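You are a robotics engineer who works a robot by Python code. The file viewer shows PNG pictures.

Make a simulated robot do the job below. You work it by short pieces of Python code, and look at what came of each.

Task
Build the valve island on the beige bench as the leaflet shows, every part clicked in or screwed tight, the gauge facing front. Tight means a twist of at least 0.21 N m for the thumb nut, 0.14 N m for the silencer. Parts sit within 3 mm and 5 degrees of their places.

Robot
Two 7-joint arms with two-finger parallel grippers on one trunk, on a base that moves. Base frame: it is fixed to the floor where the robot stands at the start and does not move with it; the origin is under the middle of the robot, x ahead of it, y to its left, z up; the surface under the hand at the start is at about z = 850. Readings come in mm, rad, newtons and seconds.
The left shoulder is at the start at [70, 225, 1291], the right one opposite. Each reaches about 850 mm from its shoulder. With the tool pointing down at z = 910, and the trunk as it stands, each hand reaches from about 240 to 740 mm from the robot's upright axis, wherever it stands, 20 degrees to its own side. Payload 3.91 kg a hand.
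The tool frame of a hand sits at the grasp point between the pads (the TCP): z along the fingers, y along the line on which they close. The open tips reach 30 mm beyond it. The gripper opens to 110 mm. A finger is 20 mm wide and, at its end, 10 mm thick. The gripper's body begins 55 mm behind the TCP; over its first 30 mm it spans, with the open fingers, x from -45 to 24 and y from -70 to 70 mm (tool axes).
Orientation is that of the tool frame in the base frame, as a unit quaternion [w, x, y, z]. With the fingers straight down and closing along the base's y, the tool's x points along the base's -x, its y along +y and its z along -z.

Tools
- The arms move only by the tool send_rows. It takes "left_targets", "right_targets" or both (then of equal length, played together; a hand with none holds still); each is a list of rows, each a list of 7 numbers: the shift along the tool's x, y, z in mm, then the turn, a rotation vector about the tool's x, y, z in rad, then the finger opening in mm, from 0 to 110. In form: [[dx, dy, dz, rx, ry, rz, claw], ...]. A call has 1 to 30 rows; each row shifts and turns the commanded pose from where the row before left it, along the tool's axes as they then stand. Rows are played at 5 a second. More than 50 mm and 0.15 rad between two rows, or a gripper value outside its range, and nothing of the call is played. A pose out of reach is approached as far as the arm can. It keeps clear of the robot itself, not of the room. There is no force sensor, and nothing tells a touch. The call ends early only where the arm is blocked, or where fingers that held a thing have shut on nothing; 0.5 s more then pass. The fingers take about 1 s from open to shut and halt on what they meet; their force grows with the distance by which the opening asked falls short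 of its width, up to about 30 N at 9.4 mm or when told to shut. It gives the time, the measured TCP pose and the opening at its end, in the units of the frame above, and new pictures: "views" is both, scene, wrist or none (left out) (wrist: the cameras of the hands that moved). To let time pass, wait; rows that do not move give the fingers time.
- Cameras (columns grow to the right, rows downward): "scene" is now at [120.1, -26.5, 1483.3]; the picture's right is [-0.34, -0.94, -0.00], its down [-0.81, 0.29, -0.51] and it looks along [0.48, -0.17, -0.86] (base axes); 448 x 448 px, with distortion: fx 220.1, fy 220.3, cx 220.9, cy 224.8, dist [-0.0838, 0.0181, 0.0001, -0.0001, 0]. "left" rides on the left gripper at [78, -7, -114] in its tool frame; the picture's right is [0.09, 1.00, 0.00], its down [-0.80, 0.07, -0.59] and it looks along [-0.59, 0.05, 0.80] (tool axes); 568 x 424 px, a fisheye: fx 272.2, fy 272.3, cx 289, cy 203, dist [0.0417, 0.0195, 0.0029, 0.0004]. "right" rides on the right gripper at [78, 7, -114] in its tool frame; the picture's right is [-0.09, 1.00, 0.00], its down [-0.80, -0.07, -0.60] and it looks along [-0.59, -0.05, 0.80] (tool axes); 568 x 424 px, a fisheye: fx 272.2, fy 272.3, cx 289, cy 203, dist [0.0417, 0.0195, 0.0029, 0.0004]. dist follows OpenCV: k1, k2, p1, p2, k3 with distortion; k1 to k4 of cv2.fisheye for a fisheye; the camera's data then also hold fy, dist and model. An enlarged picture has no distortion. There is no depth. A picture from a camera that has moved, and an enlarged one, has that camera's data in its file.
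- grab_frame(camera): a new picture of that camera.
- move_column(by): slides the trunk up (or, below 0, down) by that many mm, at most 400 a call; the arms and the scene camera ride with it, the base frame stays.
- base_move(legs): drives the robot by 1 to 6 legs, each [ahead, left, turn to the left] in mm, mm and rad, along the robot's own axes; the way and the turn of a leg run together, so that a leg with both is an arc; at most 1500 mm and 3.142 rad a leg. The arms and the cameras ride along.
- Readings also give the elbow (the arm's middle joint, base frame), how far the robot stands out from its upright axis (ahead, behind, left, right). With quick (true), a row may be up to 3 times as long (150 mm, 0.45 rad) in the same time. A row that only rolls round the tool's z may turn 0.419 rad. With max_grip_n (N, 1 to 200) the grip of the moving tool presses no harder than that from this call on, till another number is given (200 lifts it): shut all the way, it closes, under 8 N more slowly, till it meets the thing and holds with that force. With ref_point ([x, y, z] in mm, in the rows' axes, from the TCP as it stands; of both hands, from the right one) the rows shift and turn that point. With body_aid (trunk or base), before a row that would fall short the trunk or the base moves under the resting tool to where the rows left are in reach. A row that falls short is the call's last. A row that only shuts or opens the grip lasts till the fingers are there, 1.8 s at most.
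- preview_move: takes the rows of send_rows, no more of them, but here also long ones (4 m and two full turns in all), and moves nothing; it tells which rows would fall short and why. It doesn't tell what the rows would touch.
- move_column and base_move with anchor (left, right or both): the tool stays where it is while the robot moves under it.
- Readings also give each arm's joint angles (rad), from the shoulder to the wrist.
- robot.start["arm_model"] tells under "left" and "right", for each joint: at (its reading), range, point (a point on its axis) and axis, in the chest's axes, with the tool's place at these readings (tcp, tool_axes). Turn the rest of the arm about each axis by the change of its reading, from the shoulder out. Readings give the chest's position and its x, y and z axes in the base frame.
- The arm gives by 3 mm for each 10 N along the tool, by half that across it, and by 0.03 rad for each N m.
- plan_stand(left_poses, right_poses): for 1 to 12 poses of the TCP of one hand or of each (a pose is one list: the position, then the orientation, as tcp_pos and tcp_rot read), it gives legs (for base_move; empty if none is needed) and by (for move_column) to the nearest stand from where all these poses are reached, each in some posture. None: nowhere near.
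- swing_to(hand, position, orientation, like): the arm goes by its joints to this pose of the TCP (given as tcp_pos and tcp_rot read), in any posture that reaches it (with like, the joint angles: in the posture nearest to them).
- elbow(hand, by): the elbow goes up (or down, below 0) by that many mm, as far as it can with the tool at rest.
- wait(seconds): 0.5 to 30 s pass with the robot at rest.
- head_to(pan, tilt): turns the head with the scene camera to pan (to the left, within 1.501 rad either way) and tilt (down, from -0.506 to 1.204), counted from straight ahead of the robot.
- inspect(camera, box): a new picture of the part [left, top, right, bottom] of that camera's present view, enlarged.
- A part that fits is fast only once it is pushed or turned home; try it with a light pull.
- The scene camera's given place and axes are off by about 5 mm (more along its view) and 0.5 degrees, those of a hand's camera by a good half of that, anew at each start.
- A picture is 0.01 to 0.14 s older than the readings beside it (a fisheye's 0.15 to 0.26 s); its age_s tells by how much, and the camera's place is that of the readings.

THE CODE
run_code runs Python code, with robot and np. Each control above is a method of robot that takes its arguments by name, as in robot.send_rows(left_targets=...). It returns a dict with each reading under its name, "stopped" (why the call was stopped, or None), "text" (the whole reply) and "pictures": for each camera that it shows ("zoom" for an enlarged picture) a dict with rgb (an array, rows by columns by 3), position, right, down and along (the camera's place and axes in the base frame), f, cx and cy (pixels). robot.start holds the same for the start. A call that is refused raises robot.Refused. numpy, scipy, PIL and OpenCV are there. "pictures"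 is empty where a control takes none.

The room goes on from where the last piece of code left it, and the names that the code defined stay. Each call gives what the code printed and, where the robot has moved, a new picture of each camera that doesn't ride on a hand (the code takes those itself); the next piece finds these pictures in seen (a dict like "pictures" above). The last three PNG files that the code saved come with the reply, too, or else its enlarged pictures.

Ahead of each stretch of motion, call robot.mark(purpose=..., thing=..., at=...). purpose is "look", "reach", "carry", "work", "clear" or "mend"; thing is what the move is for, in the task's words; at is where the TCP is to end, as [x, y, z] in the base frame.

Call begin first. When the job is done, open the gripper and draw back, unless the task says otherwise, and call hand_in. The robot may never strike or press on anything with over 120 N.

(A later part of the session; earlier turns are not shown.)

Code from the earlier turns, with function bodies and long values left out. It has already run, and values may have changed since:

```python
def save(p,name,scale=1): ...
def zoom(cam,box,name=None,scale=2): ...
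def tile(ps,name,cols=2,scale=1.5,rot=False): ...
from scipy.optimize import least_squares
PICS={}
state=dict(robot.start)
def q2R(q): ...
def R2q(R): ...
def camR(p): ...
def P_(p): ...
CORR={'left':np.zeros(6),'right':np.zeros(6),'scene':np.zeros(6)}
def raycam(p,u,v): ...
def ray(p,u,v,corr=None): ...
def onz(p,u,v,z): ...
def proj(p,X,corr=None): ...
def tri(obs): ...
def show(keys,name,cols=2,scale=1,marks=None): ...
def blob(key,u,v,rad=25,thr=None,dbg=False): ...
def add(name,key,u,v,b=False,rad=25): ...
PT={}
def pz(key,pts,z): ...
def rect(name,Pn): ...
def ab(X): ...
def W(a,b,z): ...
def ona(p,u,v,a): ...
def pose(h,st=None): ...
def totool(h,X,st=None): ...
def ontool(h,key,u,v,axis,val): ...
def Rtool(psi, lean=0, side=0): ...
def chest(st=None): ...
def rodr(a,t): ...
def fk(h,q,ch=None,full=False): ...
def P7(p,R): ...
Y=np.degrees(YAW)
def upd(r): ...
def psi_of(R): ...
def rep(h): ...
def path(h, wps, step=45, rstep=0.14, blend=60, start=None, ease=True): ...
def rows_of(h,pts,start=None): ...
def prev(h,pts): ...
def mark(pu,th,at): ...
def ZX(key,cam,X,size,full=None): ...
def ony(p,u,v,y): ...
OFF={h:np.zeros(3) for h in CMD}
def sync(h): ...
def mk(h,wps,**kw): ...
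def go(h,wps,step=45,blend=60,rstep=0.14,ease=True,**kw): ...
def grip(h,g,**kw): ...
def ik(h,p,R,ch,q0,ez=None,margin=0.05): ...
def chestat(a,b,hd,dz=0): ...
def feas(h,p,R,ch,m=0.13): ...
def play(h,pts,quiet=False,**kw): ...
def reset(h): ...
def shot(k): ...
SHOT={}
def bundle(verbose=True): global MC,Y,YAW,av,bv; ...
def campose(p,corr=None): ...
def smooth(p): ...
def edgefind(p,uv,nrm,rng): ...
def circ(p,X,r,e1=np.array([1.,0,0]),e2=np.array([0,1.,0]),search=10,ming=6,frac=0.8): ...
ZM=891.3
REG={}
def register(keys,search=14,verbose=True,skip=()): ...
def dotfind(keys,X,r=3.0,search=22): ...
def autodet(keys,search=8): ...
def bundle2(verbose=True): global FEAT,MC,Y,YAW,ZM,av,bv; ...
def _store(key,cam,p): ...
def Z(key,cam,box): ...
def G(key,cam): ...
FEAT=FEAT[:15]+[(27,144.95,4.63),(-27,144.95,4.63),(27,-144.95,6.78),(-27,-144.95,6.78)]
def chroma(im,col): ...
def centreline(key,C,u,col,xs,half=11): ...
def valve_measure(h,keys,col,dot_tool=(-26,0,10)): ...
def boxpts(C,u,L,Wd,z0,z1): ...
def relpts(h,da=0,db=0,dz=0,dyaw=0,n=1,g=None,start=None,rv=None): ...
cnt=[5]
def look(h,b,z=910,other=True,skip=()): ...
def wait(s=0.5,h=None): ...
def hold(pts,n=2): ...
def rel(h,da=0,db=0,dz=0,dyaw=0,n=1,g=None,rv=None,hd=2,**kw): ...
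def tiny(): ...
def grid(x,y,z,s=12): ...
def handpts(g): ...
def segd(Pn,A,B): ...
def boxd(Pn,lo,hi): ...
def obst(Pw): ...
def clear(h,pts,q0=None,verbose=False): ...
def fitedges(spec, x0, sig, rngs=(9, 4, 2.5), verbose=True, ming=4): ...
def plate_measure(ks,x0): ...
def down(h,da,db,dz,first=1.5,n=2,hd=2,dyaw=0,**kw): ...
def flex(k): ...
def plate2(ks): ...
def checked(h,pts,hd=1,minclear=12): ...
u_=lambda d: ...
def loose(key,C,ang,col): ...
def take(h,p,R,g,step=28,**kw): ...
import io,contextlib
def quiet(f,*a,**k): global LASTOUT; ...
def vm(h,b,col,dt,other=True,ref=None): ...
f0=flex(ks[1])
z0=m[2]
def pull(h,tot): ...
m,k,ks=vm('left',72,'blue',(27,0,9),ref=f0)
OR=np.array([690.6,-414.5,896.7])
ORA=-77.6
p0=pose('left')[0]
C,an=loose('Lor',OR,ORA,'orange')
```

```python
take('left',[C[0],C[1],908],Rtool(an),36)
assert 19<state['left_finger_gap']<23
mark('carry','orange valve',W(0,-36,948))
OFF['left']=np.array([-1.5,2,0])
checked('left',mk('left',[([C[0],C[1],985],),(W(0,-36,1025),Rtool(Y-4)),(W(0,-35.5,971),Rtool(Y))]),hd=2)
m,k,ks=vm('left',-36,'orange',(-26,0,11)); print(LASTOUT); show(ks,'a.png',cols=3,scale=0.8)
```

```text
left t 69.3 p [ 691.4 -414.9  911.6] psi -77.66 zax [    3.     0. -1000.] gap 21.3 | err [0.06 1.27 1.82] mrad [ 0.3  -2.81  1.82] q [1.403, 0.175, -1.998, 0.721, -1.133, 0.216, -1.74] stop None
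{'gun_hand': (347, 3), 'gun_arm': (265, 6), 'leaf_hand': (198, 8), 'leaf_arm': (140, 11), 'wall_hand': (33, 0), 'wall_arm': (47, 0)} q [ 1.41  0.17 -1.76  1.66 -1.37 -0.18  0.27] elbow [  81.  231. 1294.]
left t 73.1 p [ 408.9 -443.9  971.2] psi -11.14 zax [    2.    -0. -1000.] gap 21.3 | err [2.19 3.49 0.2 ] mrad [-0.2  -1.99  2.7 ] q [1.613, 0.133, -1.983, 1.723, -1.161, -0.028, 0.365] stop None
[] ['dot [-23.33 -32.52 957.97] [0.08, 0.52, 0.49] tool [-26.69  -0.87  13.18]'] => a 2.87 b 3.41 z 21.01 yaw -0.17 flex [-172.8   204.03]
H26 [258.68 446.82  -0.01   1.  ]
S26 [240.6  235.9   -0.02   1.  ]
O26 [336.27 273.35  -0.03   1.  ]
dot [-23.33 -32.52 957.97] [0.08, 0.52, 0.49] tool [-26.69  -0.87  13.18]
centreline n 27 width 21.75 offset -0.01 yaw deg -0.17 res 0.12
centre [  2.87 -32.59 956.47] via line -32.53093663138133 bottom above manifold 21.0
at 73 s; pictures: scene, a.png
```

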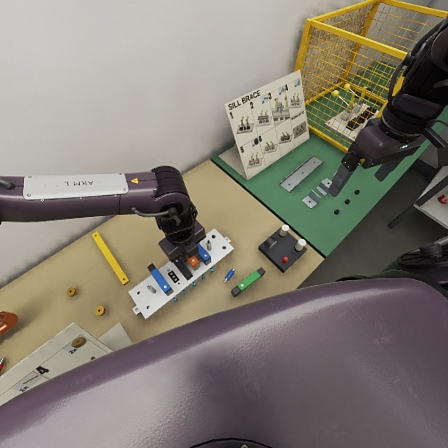

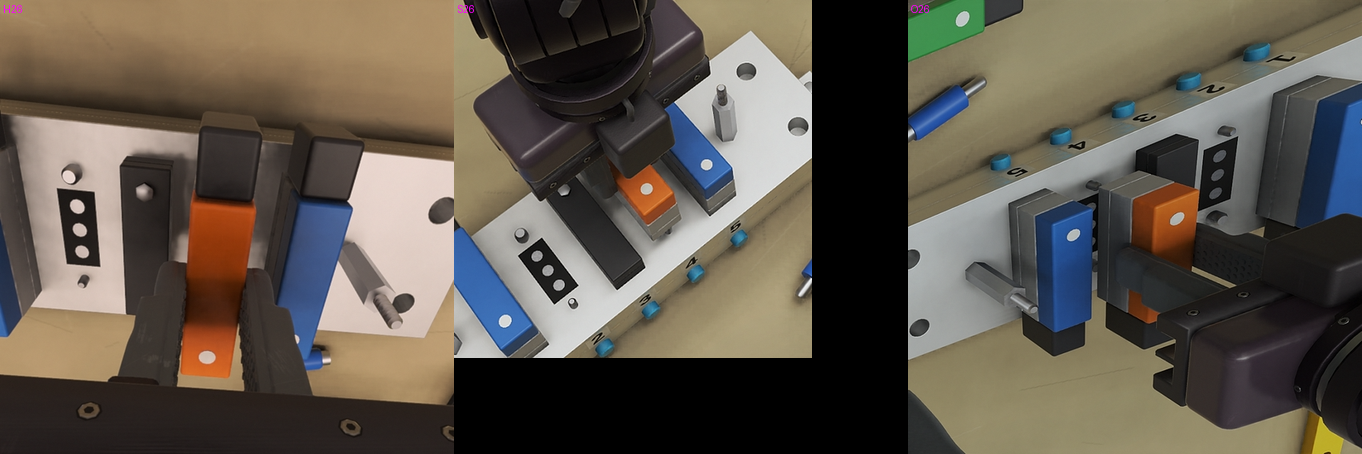

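```python
FE=[(a,b,0,r_) for a,b,r_ in FEAT if b not in(72,-72,0,-36)]+[(-26,-72.5,46.42,3.5),(-26,71.55,46.42,3.5)]
def register(keys,search=14,verbose=True,skip=()):
    keys=[keys] if isinstance(keys,str) else keys; sh=shot(keys[0]); cam=sh[0]
    for it,se in enumerate((search,3)):
        ob=[]
        for k in keys:
            for a,b,z,r_ in FE:
                if b in skip: continue
                c=circ(k,W(a,b,ZM+z),r_,search=se,frac=0.87)
                if c: ob.append((k,W(a,b,ZM+z),np.array(c[:2])))
        if len(ob)<1: print('register: too few',keys,len(ob)); return
        f=lambda x:np.r_[np.concatenate([(proj(k,X,CORR[cam]+x)-uv)/0.3 for k,X,uv in ob]),x/np.array([1.2,1.2,1.2,.002,.002,.002])]
        s=least_squares(f,SHOT.get(sh,np.zeros(6)),x_scale=[1,1,1,.002,.002,.002],loss='soft_l1',f_scale=2); SHOT[sh]=s.x
    REG[sh]=ob
    if verbose: print('reg',keys,len(ob),'rms px %.2f'%(np.sqrt(np.mean(s.fun[:-6]**2))*.3),s.x*[1,1,1,1e3,1e3,1e3])
register(['H26','H26w','H26x']);register('S26');register('O26'); m,k=valve_measure('left',ks,'orange',(-26,0,13)); m[1]+=36
rel('left',-m[0],-m[1],9.5-m[2],-k,n=2)
m,k,ks=vm('left',-36,'orange',(-26.5,0,13)); f0=flex(ks[1]); z0=m[2]; tiny()
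```

```text
reg ['H26', 'H26w', 'H26x'] 9 rms px 0.11 [ 1.12  0.68  1.59  0.41 -0.27  0.52]
reg ['S26'] 7 rms px 0.12 [ 0.16  0.1   0.25  0.44 -0.49 -0.45]
reg ['O26'] 4 rms px 0.05 [-0.76  0.34  0.24 -0.2  -0.43  0.75]
H26 [258.69 446.79   0.01   1.  ]
S26 [240.6  235.9   -0.01   1.  ]
O26 [336.24 273.38  -0.02   1.  ]
dot [-23.3  -32.54 957.93] [0.1, 0.55, 0.51] tool [-26.66  -0.85  13.22]
centreline n 27 width 21.75 offset -0.00 yaw deg -0.17 res 0.12
centre [  2.9  -32.62 956.43] via line -32.545222270411 bottom above manifold 21.0
left t 74.0 p [ 405.2 -445.9  960.8] psi -11.25 zax [    4.    -4. -1000.] gap 21.3 | err [1.99 4.23 1.27] mrad [-4.37 -3.59 -2.18] q [1.588, 0.112, -1.995, 1.7, -1.148, -0.044, 0.365] stop None
[] ['dot [-26.4  -36.26 946.76] [0.15, 0.25, 0.17] tool [-26.56   0.18  13.93]'] => a -0.20 b -0.34 z 9.80 yaw -0.18 flex [-172.84  204.48]
at 74 s; pictures: scene, a.png
```

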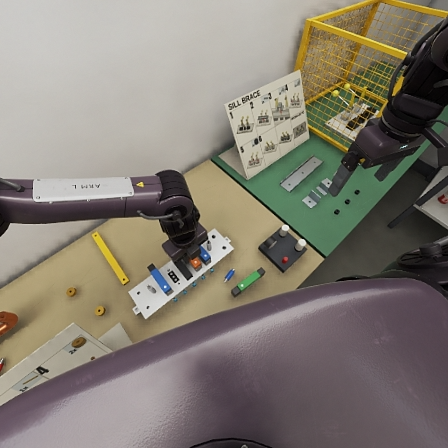

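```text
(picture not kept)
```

```python
def seat(h,b,col,dt,m,k,name,other=True):
    global ks
    f0=flex(ks[1])
    down(h,0.1-m[0],-0.2-m[1],-m[2]-1,dyaw=-k)
    m,k,ks=vm(h,b,col,dt,other,ref=f0); assert m[2]<4.5
    mark('work',name,pose(h)[0]-[0,0,3])
    rel(h,0,0,-6.5,n=2); m,k,ks=vm(h,b,col,dt,other,ref=f0); assert m[2]<0.8
    pull(h,9.0); m,k,ks=vm(h,b,col,dt,other,ref=f0); return m
m=seat('left',-36,'orange',(-26.5,0,13),m,k,'orange valve')
GN=np.array([232.9,-506.1,896.7]);GNA=-105.
for psi in(GNA,GNA+180):
    R=Rtool(psi); p=GN+[0,0,11]
    q=clear('left',path('left',[(W(0,-36,1020),None,30),(p+[0,0,90],R,42),(p,)]))
    clear('left',path('left',[(p+[0,0,100],R,22),(W(0,36,1030),Rtool(Y+psi-GNA)),(W(0,36,947),)],start=(p,R)),q)
tiny()
```

```text
left t 75.1 p [ 404.5 -446.9  954. ] psi -10.91 zax [    9.     7. -1000.] gap 21.3 | err [0.97 3.16 5.27] mrad [ 7.2  -8.73  0.58] q [1.574, 0.096, -2.002, 1.67, -1.15, -0.045, 0.361] stop None
[] ['dot [-26.31 -36.53 940.61] [0.06, 0.12, 0.1] tool [-26.    -0.65  13.21]'] => a -0.11 b -0.43 z 3.65 yaw 0.22 flex [ 0.93 -1.96]
left t 76.0 p [ 404.3 -445.8  949.9] psi -10.91 zax [    4.     4. -1000.] gap 21.3 | err [0.77 4.26 7.67] mrad [ 3.6  -4.37  0.58] q [1.564, 0.096, -2.005, 1.662, -1.143, -0.045, 0.351] stop None
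[] ['dot [-26.04 -36.67 937.04] [0.01, 0.09, 0.08] tool [-25.27   0.47  12.76]'] => a 0.16 b -0.60 z 0.08 yaw 0.16 flex [ 1.48 -2.44]
left t 77.1 p [ 404.3 -445.8  950. ] psi -10.91 zax [    3.     6. -1000.] gap 21.3 | err [ 0.77  4.26 -1.23] mrad [ 5.78 -2.56  0.58] q [1.566, 0.098, -2.004, 1.672, -1.147, -0.051, 0.358] stop None
[] ['dot [-26.01 -36.77 937.09] [0.02, 0.07, 0.06] tool [-25.22   0.59  12.87]'] => a 0.19 b -0.69 z 0.13 yaw 0.17 flex [ 1.09 -0.34]
{'gun_hand': (447, 1), 'gun_arm': (329, 0), 'leaf_hand': (213, 1), 'leaf_arm': (145, 16), 'wall_hand': (275, 0), 'wall_arm': (243, 1)} q [ 1.34 -0.38 -1.99  1.39 -1.21 -0.15 -1.06] elbow [  -7.   91. 1275.]
{'gun_hand': (377, 15), 'gun_arm': (232, 17), 'leaf_hand': (139, 15), 'leaf_arm': (119, 17), 'wall_hand': (275, 17), 'wall_arm': (231, 14)} q [ 1.39  0.39 -1.83  1.87 -1.3  -0.26  0.25] elbow [  87.  297. 1288.]
{'gun_hand': (447, 0), 'gun_arm': (329, 0), 'leaf_hand': (213, 1), 'leaf_arm': (132, 15), 'wall_hand': (275, 0), 'wall_arm': (243, 1)} q [ 1.28 -0.36 -1.93  1.37 -1.27 -0.22  2.04] elbow [  -6.   98. 1259.]
ik miss 9 0.015
ik miss 10 0.073
ik miss 11 0.129
ik miss 12 0.182
ik miss 13 0.233
ik miss 14 0.277
ik miss 15 0.249
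ik miss 16 0.197
ik miss 17 0.169
{'gun_hand': (369, 16), 'gun_arm': (150, 17), 'leaf_hand': (140, 17), 'leaf_arm': (46, 17), 'wall_hand': (320, 15), 'wall_arm': (236, 12)} q [ 0.93  0.53 -1.35  1.78 -1.45 -0.52  2.98] elbow [  43.  354. 1187.]
at 77 s; pictures: scene, a.png
```

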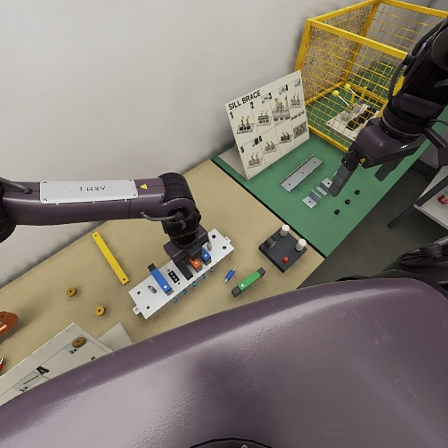

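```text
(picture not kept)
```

```python
FE.append((-26.0,-36.7,46.42,3.5))
mark('clear','orange valve',W(0,-36,1020))
play('left',relpts('left',0,1.5,-1.2,g=27)*2); sync('left'); p0=pose('left')[0]
Z('Hr','left',[170,20,420,270]); show(['Hr'],'a.png',scale=0.8)
pts=mk('left',[(p0+[0,0,35],None,27),(p0+[0,0,72],None,30),([*GN[:2],1005],Rtool(GNA+6),42),([*GN[:2],950],Rtool(GNA))])
prev('left',pts+path('left',[(pts[-1][0]-[0,0,43],)],start=pts[-1][:2]))
```

```text
left t 78.2 p [ 403.5 -447.7  949.5] psi -11.02 zax [    0.     2. -1000.] gap 27.5 | err [-0.33  0.89 -0.53] mrad [ 1.99 -0.19 -1.41] q [1.564, 0.101, -2.004, 1.672, -1.14, -0.052, 0.354] stop None
every row is in reach
at 78 s; pictures: scene, a.png
```

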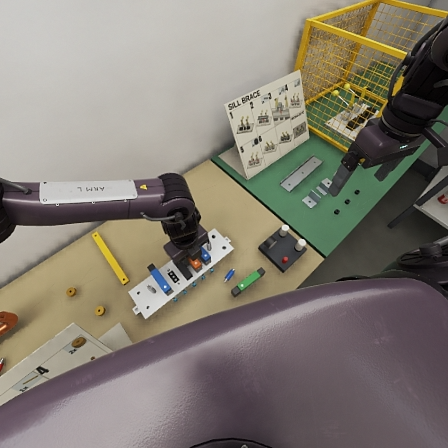

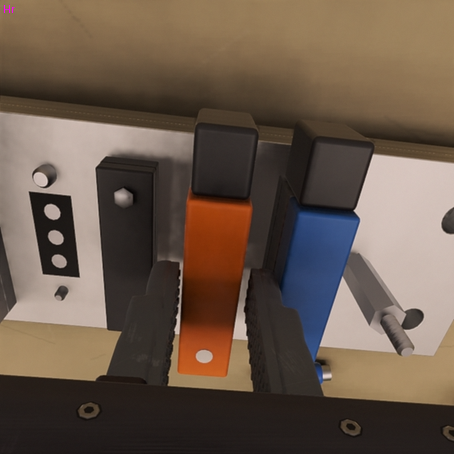

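```python
mark('reach','green valve',[*GN[:2],908])
checked('left',pts,hd=2)
ZX('Lgr','left',GN,200); C,an=loose('Lgr',GN,GNA,'green'); show(['Lgr'],'a.png',scale=0.7,marks=boxpts(C,u_(an),76,22,-46,0))
```

```text
{'gun_hand': (447, 0), 'gun_arm': (329, 0), 'leaf_hand': (214, 0), 'leaf_arm': (171, 15), 'wall_hand': (276, 0), 'wall_arm': (244, 1)} q [ 1.5  -0.38 -1.96  1.5  -1.21 -0.04 -0.97] elbow [  -1.   87. 1317.]
left t 82.9 p [ 230.7 -507.4  951. ] psi 254.72 zax [    6.     2. -1000.] gap 43.1 | err [-2.53 -0.41  0.47] mrad [ 2.07 -5.98 -4.8 ] q [1.412, -0.36, -1.897, 1.471, -1.292, -0.126, -1.012] stop None
centreline n 35 width 21.85 offset -0.11 yaw deg -0.25 res 0.02
valve [ 232.77 -507.22  897.  ] -105.25117057405595
at 83 s; pictures: scene, a.png
```

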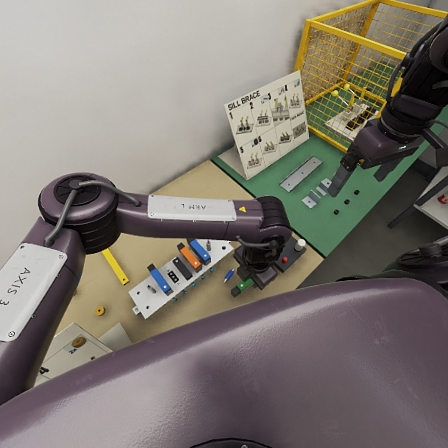

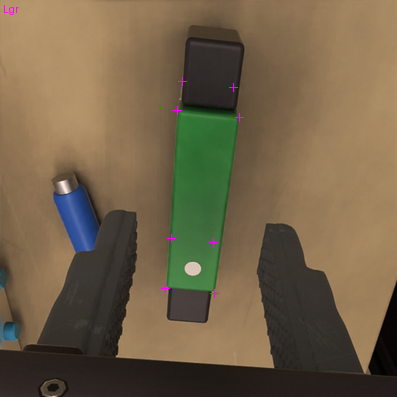

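```python
take('left',[C[0],C[1],909],Rtool(an+0.25),36)
assert 19<state['left_finger_gap']<23
mark('carry','green valve',W(0,36,948))
OFF['left']=np.array([-0.5,2,0])
FE=[f for f in FE if f[1]!=36]
checked('left',mk('left',[([C[0],C[1],1020],),(W(0,36,1040),Rtool(Y-5)),(W(0,35,972),Rtool(Y))]),hd=2)
m,k,ks=vm('left',36,'green',(-26,0,12)); print(LASTOUT); show(ks,'a.png',cols=3,scale=0.8)
```

```text
left t 84.6 p [ 236.9 -507.4  908.3] psi 255.05 zax [    1.    -2. -1000.] gap 21.3 | err [ 1.6  -0.6  -0.23] mrad [-1.59 -1.22  0.83] q [1.278, -0.344, -1.929, 1.377, -1.265, -0.229, -1.115] stop None
{'gun_hand': (379, 15), 'gun_arm': (245, 16), 'leaf_hand': (139, 14), 'leaf_arm': (136, 16), 'wall_hand': (274, 15), 'wall_arm': (232, 14)} q [ 1.44  0.4  -1.81  1.91 -1.34 -0.21  0.29] elbow [  89.  296. 1304.]
left t 88.6 p [ 419.9 -379.8  973.8] psi -11.48 zax [    8.    -3. -1000.] gap 21.3 | err [ 0.39 -1.55  1.8 ] mrad [-2.78 -7.76 -3.27] q [1.623, 0.333, -2.009, 1.934, -1.159, -0.108, 0.354] stop None
[] ['dot [-22.01  31.65 960.38] [0.05, 0.12, 0.1] tool [-23.68   0.11  13.23]'] => a 4.19 b -4.37 z 23.42 yaw -0.03 flex [-172.79  203.98]
H31 [259.02 450.9    0.06   1.  ]
S31 [248.6  226.72   0.     1.  ]
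O31 [319.51 289.71  -0.03   1.  ]
dot [-22.01  31.65 960.38] [0.05, 0.12, 0.1] tool [-23.68   0.11  13.23]
centreline n 28 width 21.55 offset -0.04 yaw deg -0.03 res 0.04
centre [  4.19  31.63 958.88] via line 31.60079482974121 bottom above manifold 23.4
at 89 s; pictures: scene, a.png
```

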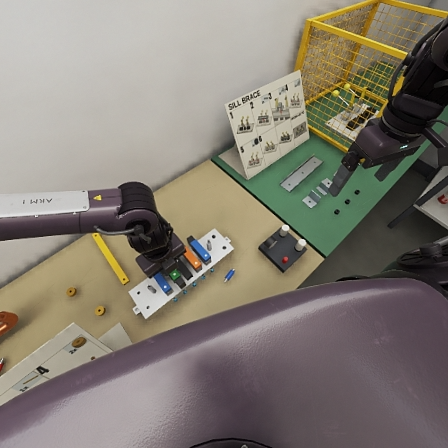

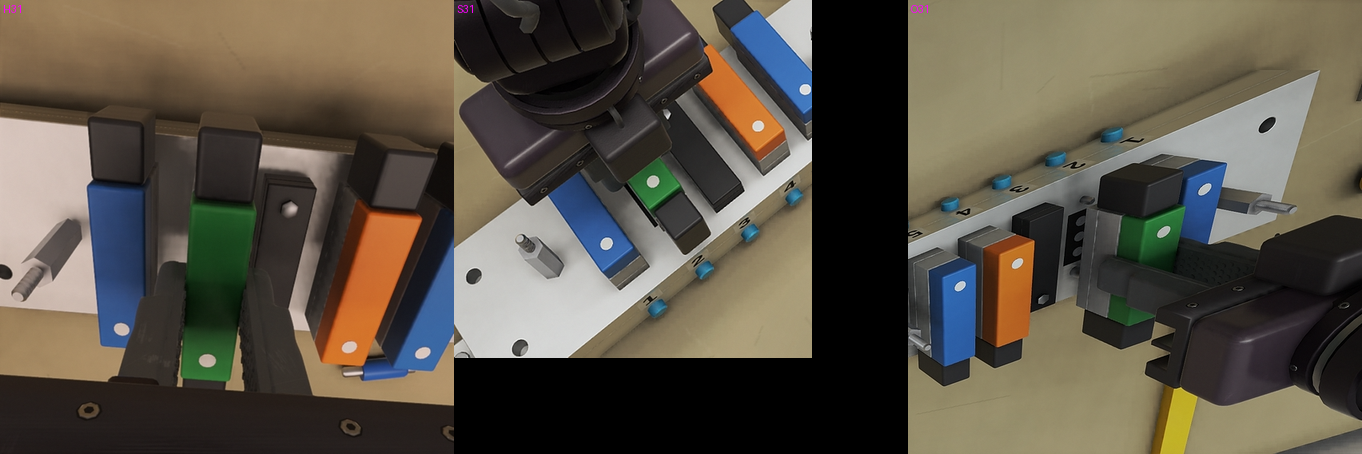

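```python
rel('left',-m[0],-m[1]-0.2,9.5-m[2],-k,n=2,rv=[0,0.005,0])
m,k,ks=vm('left',36,'green',(-24,0,13)); assert np.hypot(m[0],m[1])<1.6
m=seat('left',36,'green',(-24,0,13),m,k,'green valve'); tiny()
```

```text
left t 89.4 p [ 419.3 -373.6  959.1] psi -11.25 zax [   -6.     1. -1000.] gap 21.3 | err [ 3.08 -0.26  1.02] mrad [0.59 0.97 0.25] q [1.595, 0.342, -2.028, 1.929, -1.136, -0.129, 0.339] stop None
[] ['dot [-26.82  37.84 947.73] [0.02, 0.05, 0.04] tool [-26.51  -0.21  11.52]'] => a -0.62 b 1.86 z 10.77 yaw 0.04 flex [-172.27  203.75]
Traceback (most recent call last):
  File "code62", line 3, in <module>
    m,k,ks=vm('left',36,'green',(-24,0,13)); assert np.hypot(m[0],m[1])<1.6
                                                    ^^^^^^^^^^^^^^^^^^^^^^^
AssertionError
at 89 s; pictures: scene, 441_zoom.png, 443_zoom.png, 445_zoom.png
```

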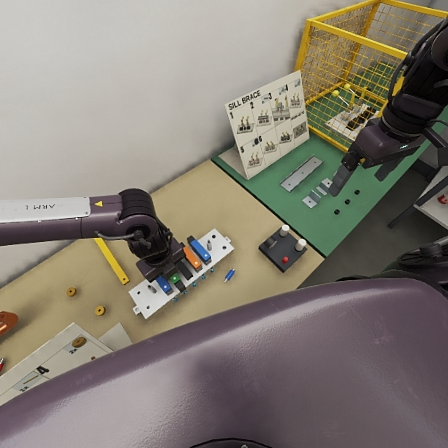

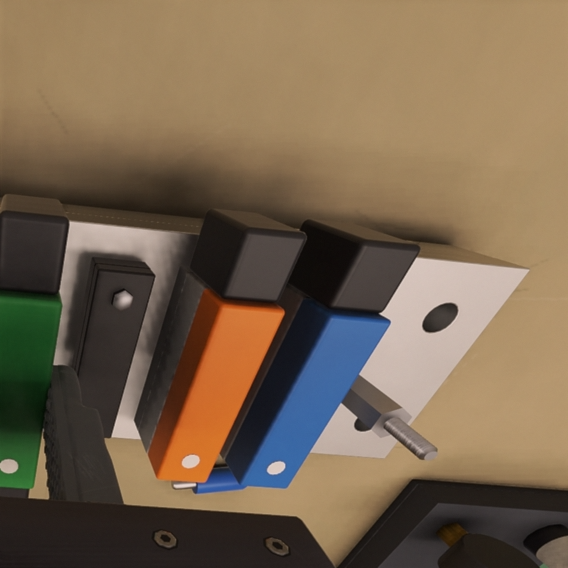

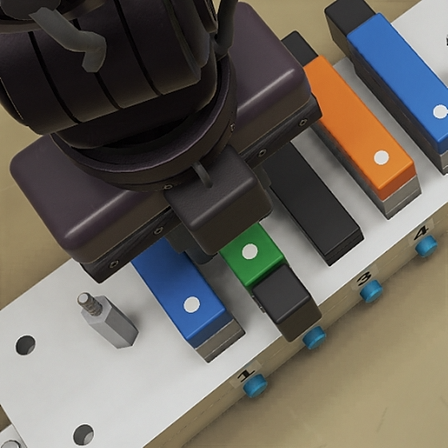

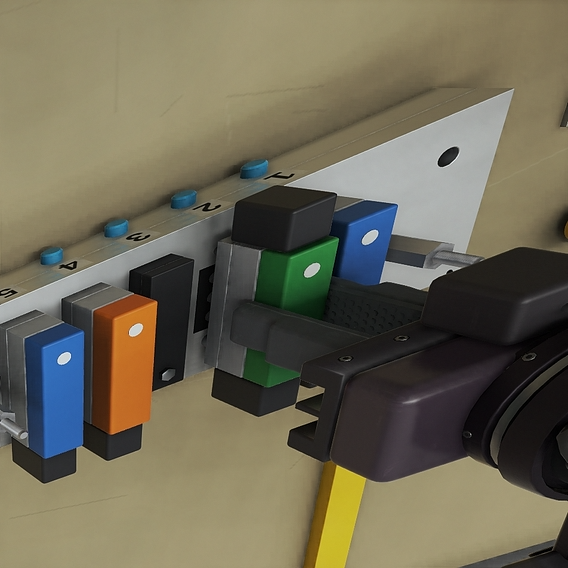

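```python
rel('left',0.3-m[0],-m[1]-0.1,8.8-m[2],n=1)
m,k,ks=vm('left',36,'green',(-25,0,12)); tiny(); assert np.hypot(m[0],m[1])<1.6
m=seat('left',36,'green',(-25,0,12),m,k,'green valve'); tiny()
```

```text
left t 90.1 p [ 417.7 -375.6  957. ] psi -11.25 zax [   -6.     1. -1000.] gap 21.3 | err [ 0.96 -0.16  0.9 ] mrad [0.59 0.97 0.25] q [1.59, 0.333, -2.028, 1.92, -1.134, -0.129, 0.337] stop None
[] ['dot [-26.97  35.23 945.67] [0.09, 0.11, 0.03] tool [-25.48   0.13  11.49]'] => a -0.77 b -0.77 z 8.71 yaw -0.01 flex [-172.61  203.91]
left t 91.2 p [ 418.9 -374.4  952.3] psi -11.36 zax [   -0.    -4. -1000.] gap 21.3 | err [1.2  0.65 5.9 ] mrad [-3.98 -4.61 -1.89] q [1.58, 0.335, -2.037, 1.915, -1.126, -0.148, 0.332] stop None
[] ['dot [-26.06  36.38 940.47] [0.03, 0.02, 0.02] tool [-25.59   0.4   11.82]'] => a 0.14 b 0.41 z 3.51 yaw 0.06 flex [ 0.22 -0.52]
left t 92.1 p [ 419.4 -376.   947.8] psi -11.36 zax [   -0.    -2. -1000.] gap 21.3 | err [ 1.7  -0.95  7.9 ] mrad [-1.99 -4.8  -1.89] q [1.571, 0.332, -2.04, 1.902, -1.121, -0.152, 0.323] stop None
[] ['dot [-26.04  36.26 937.16] [0.03, 0.03, 0.01] tool [-26.38  -0.93  10.63]'] => a 0.16 b 0.30 z 0.20 yaw 0.09 flex [-0.3  -1.24]
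left t 93.2 p [ 419.4 -375.8  947.8] psi -11.36 zax [   -1.    -6. -1000.] gap 21.3 | err [ 1.7  -0.75 -1.1 ] mrad [-5.97 -4.41 -1.88] q [1.573, 0.337, -2.039, 1.916, -1.122, -0.159, 0.33] stop None
[] ['dot [-26.06  36.33 937.2 ] [0.03, 0.03, 0.01] tool [-26.35  -0.84  10.58]'] => a 0.14 b 0.37 z 0.24 yaw 0.09 flex [-0.    1.03]
at 93 s; pictures: scene, a.png
```

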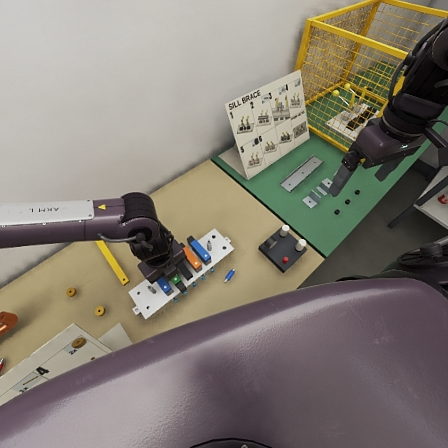

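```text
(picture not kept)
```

```python
FE.append((-26.05,36.3,46.5,3.5))
mark('clear','green valve',W(0,36,1020))
play('left',relpts('left',0,-0.5,-2,g=27)*2); sync('left'); p0=pose('left')[0]
BR=(PT['barN']+PT['barF'])/2; d=PT['barF']-PT['barN']; BRA=np.degrees(np.arctan2(d[1],d[0])); print(BR,BRA,np.linalg.norm(d))
mark('reach','bar',[*BR[:2],883])
checked('left',mk('left',[(p0+[0,0,35],None,27),(p0+[0,0,68],None,30),([*BR[:2]-[15,10],1000],Rtool(BRA),42),([*BR[:2],915],)]),hd=2)
G('Lf','left'); Z('Lbar','left',[170,0,420,250]); ZX('Sbar','scene',BR,100); ZX('Rbar','right',BR,90)
show(['Lbar','Sbar','Rbar'],'a.png',cols=3,scale=0.8,marks=boxpts(BR,u_(BRA),240,22,-9.5,0))
```

```text
left t 93.9 p [ 417.7 -374.3  948.3] psi -11.36 zax [   -1.     6. -1000.] gap 27.1 | err [0.09 1.24 1.4 ] mrad [ 6.16 -3.6  -1.91] q [1.571, 0.328, -2.039, 1.906, -1.127, -0.148, 0.328] stop None
[ 654.48 -289.87  860.12] -10.293856563519611 212.00658063045202
{'gun_hand': (218, 9), 'gun_arm': (216, 9), 'leaf_hand': (114, 3), 'leaf_arm': (154, 0), 'wall_hand': (60, 9), 'wall_arm': (109, 9)} q [ 1.57  0.63 -2.17  1.42 -0.98  0.09 -0.38] elbow [  85.  367. 1335.]
left t 96.5 p [ 655.1 -291.8  915.2] psi -10.55 zax [   -2.     2. -1000.] gap 42.4 | err [ 0.72 -0.69  1.6 ] mrad [ 2.17  1.81 -4.55] q [1.569, 0.637, -2.15, 1.421, -0.997, 0.082, -0.393] stop None
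at 96 s; pictures: scene, a.png
```

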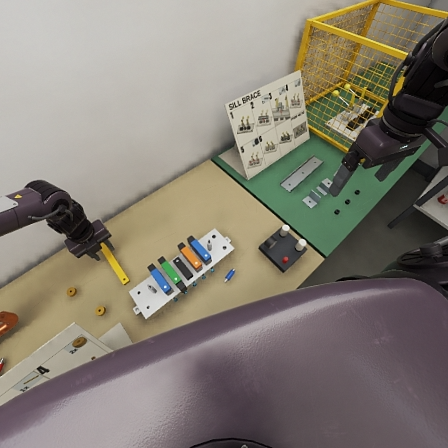

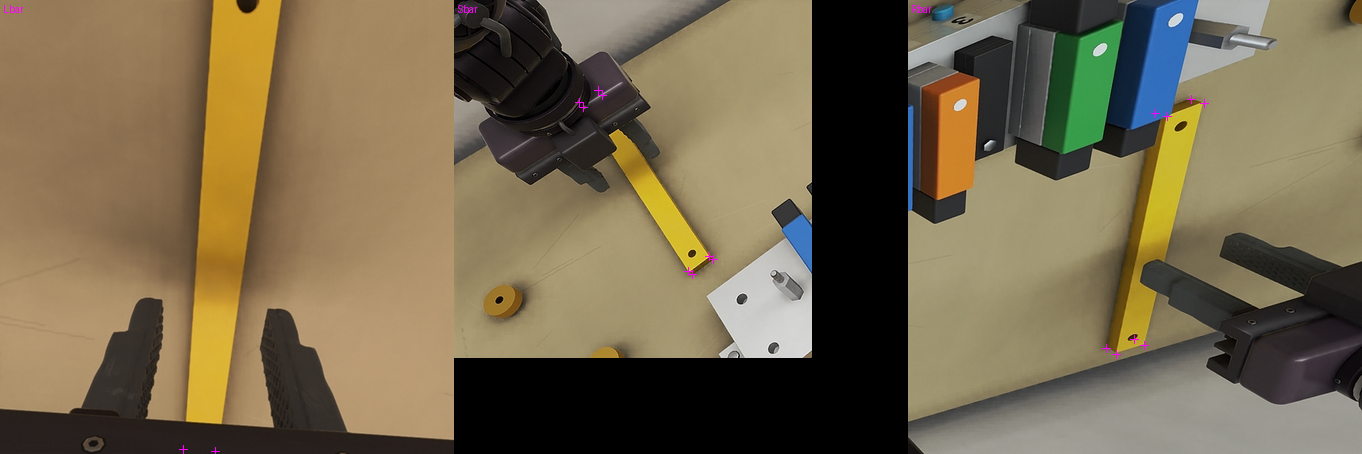

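```python
o,k=centreline('Lbar',BR,u_(BRA),'yellow',np.arange(-50,90,4.),half=10.5)
C=BR+o*np.cross([0,0,1],u_(BRA)); an=BRA+np.degrees(k)
take('left',[C[0],C[1],883],Rtool(an+0.15),34,step=20)
Z('Lbar2','left',[170,0,420,250]); ZX('Sbar2','scene',BR,40); ZX('Rbar2','right',BR,50)
show(['Lbar2','Sbar2','Rbar2'],'a.png',cols=3,scale=0.7)
```

```text
centreline n 35 width 22.10 offset -0.40 yaw deg 0.03 res 0.02
left t 98.1 p [ 652.7 -286.9  882.4] psi -10.10 zax [    2.    -0. -1000.] gap 21.3 | err [-0.99  2.68  1.  ] mrad [-0.18 -1.99  0.2 ] q [1.492, 0.611, -2.157, 1.358, -0.934, 0.059, -0.405] stop None
at 98 s; pictures: scene, a.png
```

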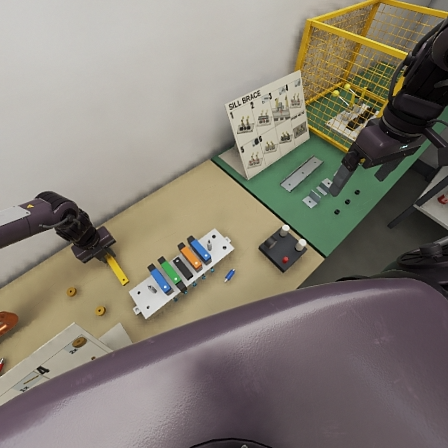

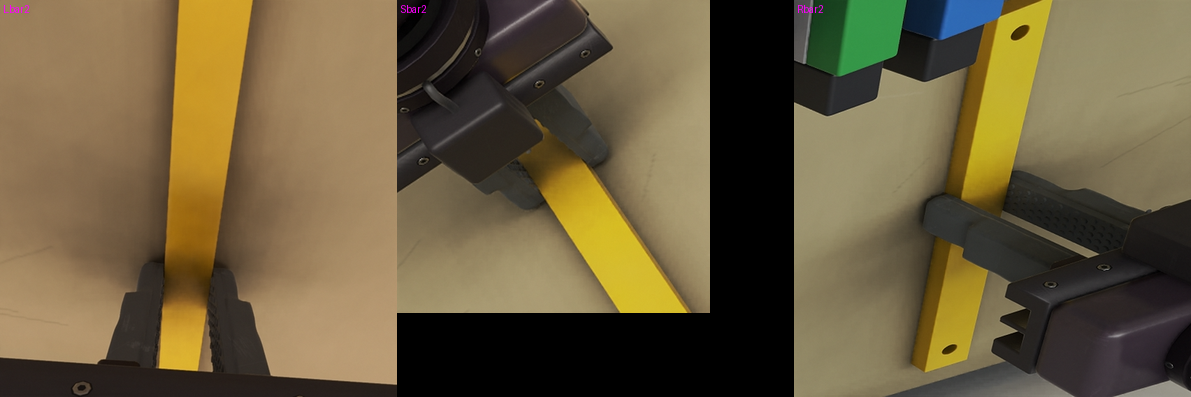

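```python
mark('carry','bar',W(0,0,969))
OFF['left']=np.array([0,1.5,0.5])
checked('left',mk('left',[([C[0]-8,C[1],1010],Rtool(an-12)),(W(0,0,1035),Rtool(Y-88)),(W(0,0,997),Rtool(Y-90))]),hd=3)
def lookbar():
    i=cnt[0];cnt[0]+=1
    ZX(f'SL{i}','scene',W(0,106,940),56);ZX(f'SR{i}','scene',W(0,-106,940),56);register([f'SL{i}',f'SR{i}'],8)
    ZX(f'OL{i}','right',W(0,106,940),72);ZX(f'OR{i}','right',W(0,-106,935),90);register([f'OL{i}',f'OR{i}'],10)
    Z(f'H{i}','left',[170,0,420,250]); register(f'H{i}')
    return [f'SL{i}',f'SR{i}',f'OL{i}',f'OR{i}',f'H{i}']
kb=lookbar(); show(kb,'a.png',cols=3,scale=0.9,marks=[W(0,106,974.5),W(0,-106,974.5)])
```

```text
{'gun_hand': (214, 1), 'gun_arm': (209, 0), 'leaf_hand': (162, 8), 'leaf_arm': (162, 0), 'wall_hand': (63, 0), 'wall_arm': (111, 0)} q [ 1.78  0.18 -2.08  1.88 -1.06  0.06 -1.12] elbow [  79.  237. 1398.]
left t 102.1 p [ 412.7 -409.4  999.5] psi 258.55 zax [   -1.     2. -1000.] gap 21.3 | err [0.54 2.67 3.  ] mrad [ 1.55  1.27 -2.7 ] q [1.801, 0.195, -2.087, 1.911, -1.054, 0.063, -1.114] stop None
reg ['SL37', 'SR37'] 7 rms px 0.99 [ 0.88  0.2   0.36  0.37 -1.16  0.88]
reg ['OL37', 'OR37'] 7 rms px 1.16 [-0.71  0.39 -0.12  0.93  1.54  1.23]
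reg ['H37'] 2 rms px 0.12 [ 0.39 -0.93  1.74  0.18  0.01  0.09]
at 102 s; pictures: scene, a.png
```

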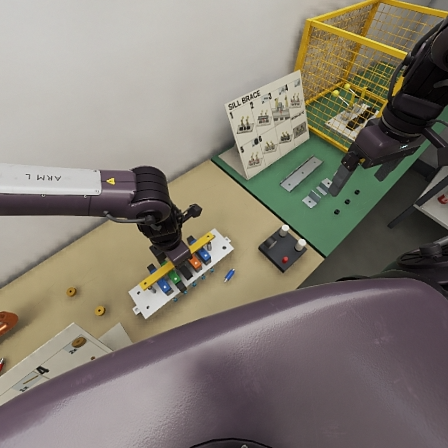

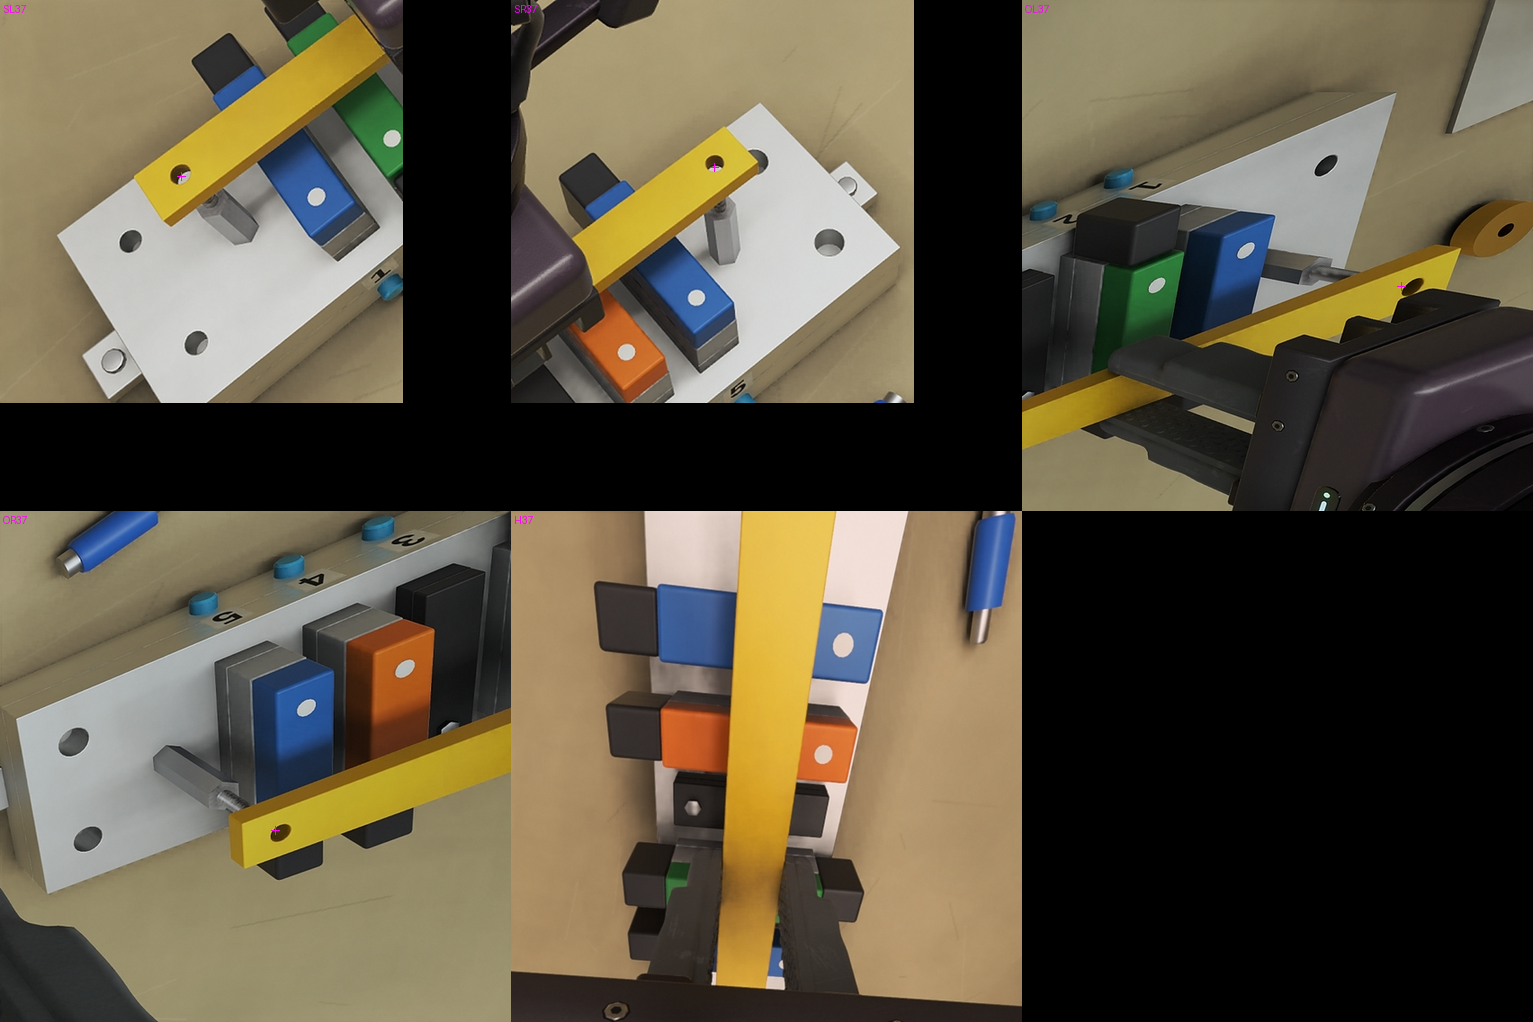

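```python
def findtri(keys,X,r,search=12,frac=0.7):
    ob=[(k,*c[:2]) for k in keys for c in[circ(k,X,r,search=search,frac=frac)] if c]
    if len({PICS[o[0]]['cam'] for o in ob})<2: return None,[o[0] for o in ob]
    X,e=tri(ob); return ab(X)-[0,0,ZM],e
for b in(72,36,-36,-72): print(b,findtri(kb,W(-26,b,ZM+46.4),3.5))
for b in(106,-106): print(b,findtri(kb[:4],W(0,b,977),4.2),[circ(k,W(0,b,977),4.2,search=12,frac=.6) for k in kb[:4]])
```

```text
72 (array([-25.92,  72.68,  46.82]), [0.02, 0.02])
36 (None, ['OL37'])
-36 (array([-25.98, -36.59,  46.5 ]), [0.05, 0.03, 0.06])
-72 (array([-25.95, -72.74,  46.52]), [0.12, 0.09, 0.19])
106 (array([ -0.55, 105.68,  87.87]), [0.13, 0.13]) [(np.float64(200.1127864118433), np.float64(193.21474016501122), np.float64(-0.4341141699432756), np.float64(1.0)), None, (np.float64(433.2951960171382), np.float64(319.4685063478857), np.float64(-0.24817210493615927), np.float64(0.75)), None]
-106 (array([  -0.33, -106.16,   87.35]), [0.22, 0.22]) [None, (np.float64(225.91119985405996), np.float64(181.283888997377), np.float64(-0.467393536184736), np.float64(0.975)), None, (np.float64(311.4663216301712), np.float64(357.377117972092), np.float64(-0.43239064597407817), np.float64(1.0))]
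at 102 s; pictures: none, as the robot has not moved
```

```python
register(kb[:2],4,skip=(71.55,));register(kb[2:4],4,skip=(71.55,))
ZX('Sx','scene',W(0,30,940),56)
for b in(72,36,-36,-72): print(b,findtri(kb[:4]+['Sx'],W(-26,b,ZM+46.4),3.5))
for b in(106,-106): print(b,findtri(kb[:4],W(0,b,977),3.8))
ZX('Sv1','scene',W(-30,60,905),36); ZX('Ov1','right',W(-35,60,905),45); show(['Sv1','Ov1'],'a.png')
```

```text
reg ['SL37', 'SR37'] 5 rms px 0.38 [ 0.18  0.46 -0.02  0.83 -0.18  0.72]
reg ['OL37', 'OR37'] 6 rms px 0.35 [-0.89  0.26 -0.61  0.32  1.42  1.17]
72 (array([-25.83,  72.79,  46.86]), [0.05, 0.16, 0.21])
36 (array([-25.82,  36.33,  46.51]), [0.17, 0.17])
-36 (array([-25.82, -36.45,  46.43]), [0.07, 0.14, 0.2])
-72 (array([-25.93, -72.78,  46.54]), [0.04, 0.04])
106 (array([ -0.68, 105.85,  88.02]), [0.22, 0.22])
-106 (array([  -0.29, -106.1 ,   87.39]), [0.25, 0.25])
at 102 s; pictures: a.png
```

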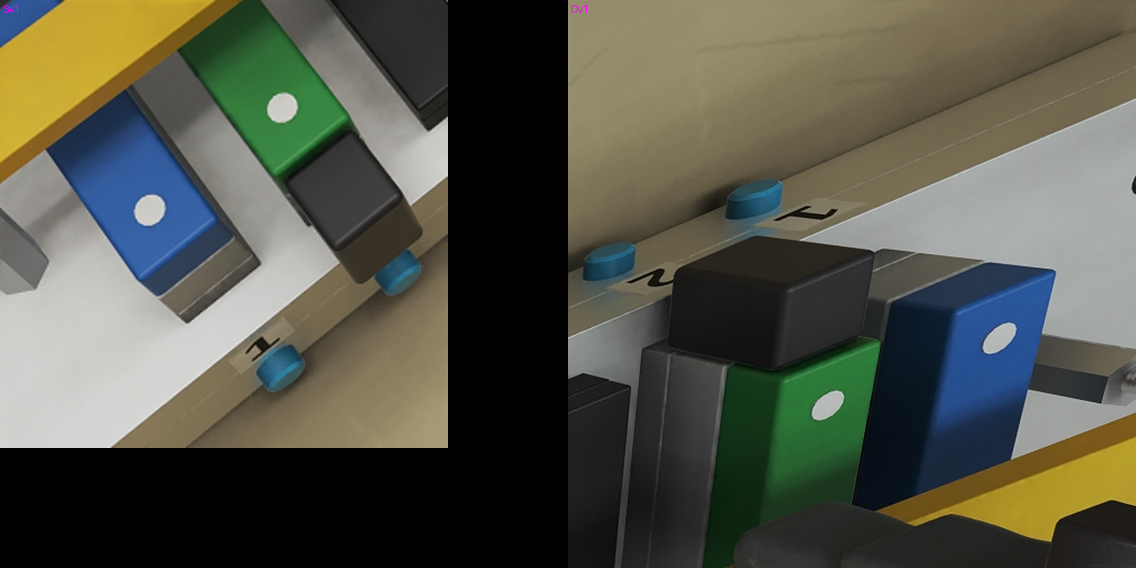

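```python
FE0=list(FE); FE=[f for f in FE0 if f[2]==0]+[(-26.0,-36.6,46.45,3.5),(-26.0,-72.6,46.45,3.5)]
for i in range(26,37):
    if f'S{i}' not in PICS: continue
    if i<31: FE=[f for f in FE0 if f[2]==0]+[(a,36,0,3.46) for a in(-12,0,12)]
    else: FE=[f for f in FE0 if f[2]==0]+[(-26.0,-36.6,46.45,3.5),(-26.0,-72.6,46.45,3.5)]
    quiet(register,[f'H{i}',f'H{i}w',f'H{i}x'],5);a=LASTOUT;quiet(register,f'S{i}',5);b_=LASTOUT;quiet(register,f'O{i}',5)
    K=[f'H{i}',f'H{i}w',f'S{i}',f'O{i}']
    print(i,PICS[f'S{i}']['st']['time_s'],[findtri(K,W(-26,b,ZM+46.4),3.5,6) for b in(72,-72)])
FE=FE0
```

```text
26 73.1 [(array([-26.04,  71.69,  46.4 ]), [0.02, 0.02]), (array([-25.99, -72.5 ,  46.69]), [0.07, 0.07])]
27 74.0 [(array([-26.03,  71.67,  46.41]), [0.03, 0.03]), (array([-26.02, -72.46,  46.76]), [0.06, 0.06])]
28 75.1 [(array([-26.04,  71.68,  46.4 ]), [0.02, 0.02]), (array([-26.01, -72.52,  46.62]), [0.09, 0.09])]
29 76.0 [(array([-26.04,  71.66,  46.4 ]), [0.03, 0.03]), (array([-26.12, -72.45,  46.78]), [0.17, 0.17])]
30 77.1 [(array([-26.06,  71.67,  46.4 ]), [0.04, 0.04]), (array([-25.81, -72.61,  46.07]), [0.08, 0.08])]
31 88.6 [(array([-25.95,  71.7 ,  46.62]), [0.03, 0.03, 0.05, 0.03]), (array([-26.02, -72.8 ,  46.54]), [0.06, 0.06, 0.01])]
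32 89.4 [(array([-25.97,  71.64,  46.61]), [0.01, 0.01]), (None, ['O32'])]
33 90.1 [(array([-25.92,  71.77,  46.6 ]), [0.14, 0.1, 0.16, 0.09]), (None, ['O33'])]
34 91.2 [(array([-25.93,  71.66,  46.6 ]), [0.03, 0.03]), (None, ['O34'])]
35 92.1 [(array([-25.98,  71.63,  46.62]), [0.03, 0.03]), (array([-26.04, -72.81,  46.62]), [0.03, 0.03])]
36 93.2 [(array([-26.02,  71.65,  46.72]), [0.04, 0.04]), (None, ['O36'])]
at 102 s; pictures: none, as the robot has not moved
```

```python
FE=[f for f in FE0 if f[2]==0]+[(-26.0,-36.6,46.5,3.5),(-26.0,-72.8,46.55,3.5),(-26.0,36.33,46.5,3.5),(-25.95,72.75,46.75,3.5)]
def barm(z):
    global kb
    kb=quiet(lookbar); L=findtri(kb[:4],W(0,106,ZM+z),3.8); R_=findtri(kb[:4],W(0,-106,ZM+z),3.8); print('L',L,'R',R_,'flex',flex(kb[0])); return L[0],R_[0]
rel('left',0.45,0.15,-9,-0.0015,n=1)
L,R_=barm(78.5); tiny()
```

```text
left t 102.7 p [ 414.6 -409.8  990.6] psi 258.55 zax [   -1.     2. -1000.] gap 21.3 | err [1.97 2.21 3.1 ] mrad [ 1.55  1.27 -1.2 ] q [1.782, 0.188, -2.103, 1.894, -1.042, 0.047, -1.126] stop None
L (array([  1.18, 105.26,  79.17]), [0.18, 0.18]) R (array([   1.83, -106.61,   78.38]), [0.1, 0.1]) flex [-172.4   204.58]
at 103 s; pictures: scene, a.png
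```

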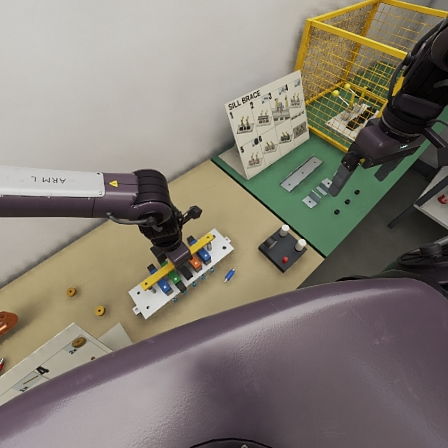

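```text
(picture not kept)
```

```python
down('left',-1.4,0.6,-7.5,first=1,dyaw=-0.003)
L,R_=barm(72); show(kb[:2],'a.png',scale=0.8)
```

```text
left t 103.9 p [ 411.3 -409.1  980.5] psi 258.55 zax [   -1.     2. -1000.] gap 21.3 | err [-0.08  2.05  0.5 ] mrad [1.55 1.26 1.8 ] q [1.761, 0.18, -2.115, 1.883, -1.031, 0.03, -1.129] stop None
L (None, ['SL39']) R (array([  -0.19, -105.43,   68.98]), [0.16, 0.16]) flex [-172.28  204.38]
at 104 s; pictures: scene, a.png
```

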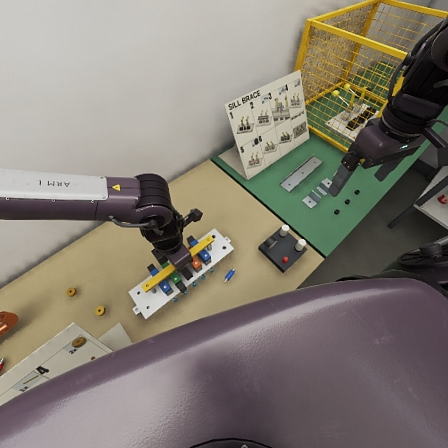

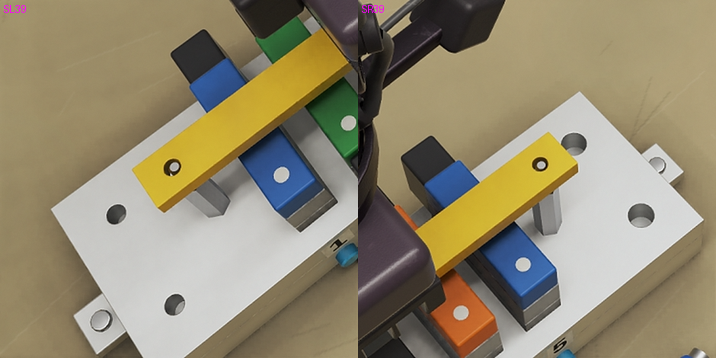

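```python
rel('left',0,-0.4,-16.5,n=4)
L,R_=barm(56); show(kb[:4],'a.png',scale=0.8)
```

```text
left t 105.2 p [ 411.7 -409.3  968.8] psi 258.55 zax [    0.     0. -1000.] gap 21.3 | err [0.4  2.24 5.3 ] mrad [0.  0.  1.8] q [1.733, 0.166, -2.131, 1.854, -1.016, 0.012, -1.141] stop None
L (None, ['SL40']) R (array([  -0.22, -106.88,   56.94]), [0.06, 0.06]) flex [-171.72  202.8 ]
at 105 s; pictures: scene, a.png
```

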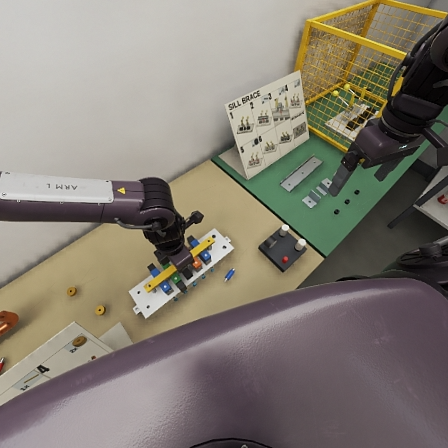

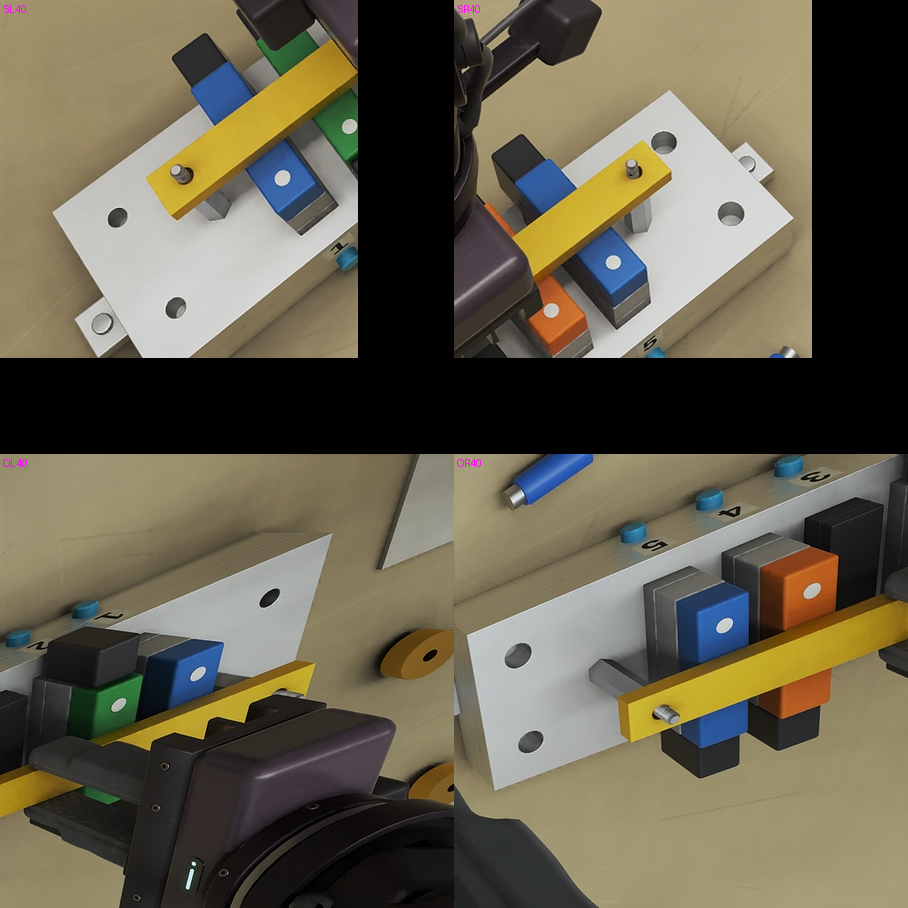

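```python
mark('clear','bar',W(0,0,1010))
play('left',relpts('left',0,0,3.5)+relpts('left',0,0,4.5,g=36),quiet=True); sync('left'); p0=pose('left')[0]
N1=PT['nut1'];N2=PT['nut2']
mark('reach','thumb nut',[*N1[:2],884])
checked('left',mk('left',[(p0+[0,0,50],Rtool(Y-85),42),([*N1[:2]+[5,-15],1005],Rtool(5),44),([*N1[:2],905],Rtool(20))]),hd=2)
def nutloose(N):
    ZX('Ln','left',N,110); c=circ('Ln',N,3.3,search=30,frac=0.6); X=onz('Ln',*c[:2],N[2]); c2=circ('Ln',X,14,search=3,frac=0.4); print(c,c2,X,totool('left',X)); return X
X=nutloose(N1); ZX('Sn','scene',N1+[0,0,15],45); ZX('Rn','right',N1+[0,0,15],45); show(['Ln','Sn','Rn'],'a.png',cols=3,scale=0.7)
```

```text
{'gun_hand': (110, 17), 'gun_arm': (156, 17), 'leaf_hand': (3, 17), 'leaf_arm': (50, 16), 'wall_hand': (199, 14), 'wall_arm': (236, 4)} q [ 1.61  1.11 -2.3   2.02 -0.93 -0.26  0.15] elbow [  22.  496. 1338.]
left t 110.6 p [ 534.  -159.5  903.3] psi 19.92 zax [    6.     3. -1000.] gap 42.4 | err [ 2.05  1.09 -1.7 ] mrad [ 3.01 -5.56 -1.34] q [1.525, 1.138, -2.187, 2.016, -0.967, -0.29, 0.126] stop None
(np.float64(287.49947528490685), np.float64(282.80762201880486), np.float64(0.05564940355530942), np.float64(1.0)) (np.float64(287.60756584081236), np.float64(283.1731710759785), np.float64(-0.2903166672909613), np.float64(0.975)) [ 532.95 -159.57  866.82] [-1.24 -0.26 36.47]
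at 111 s; pictures: scene, a.png
```

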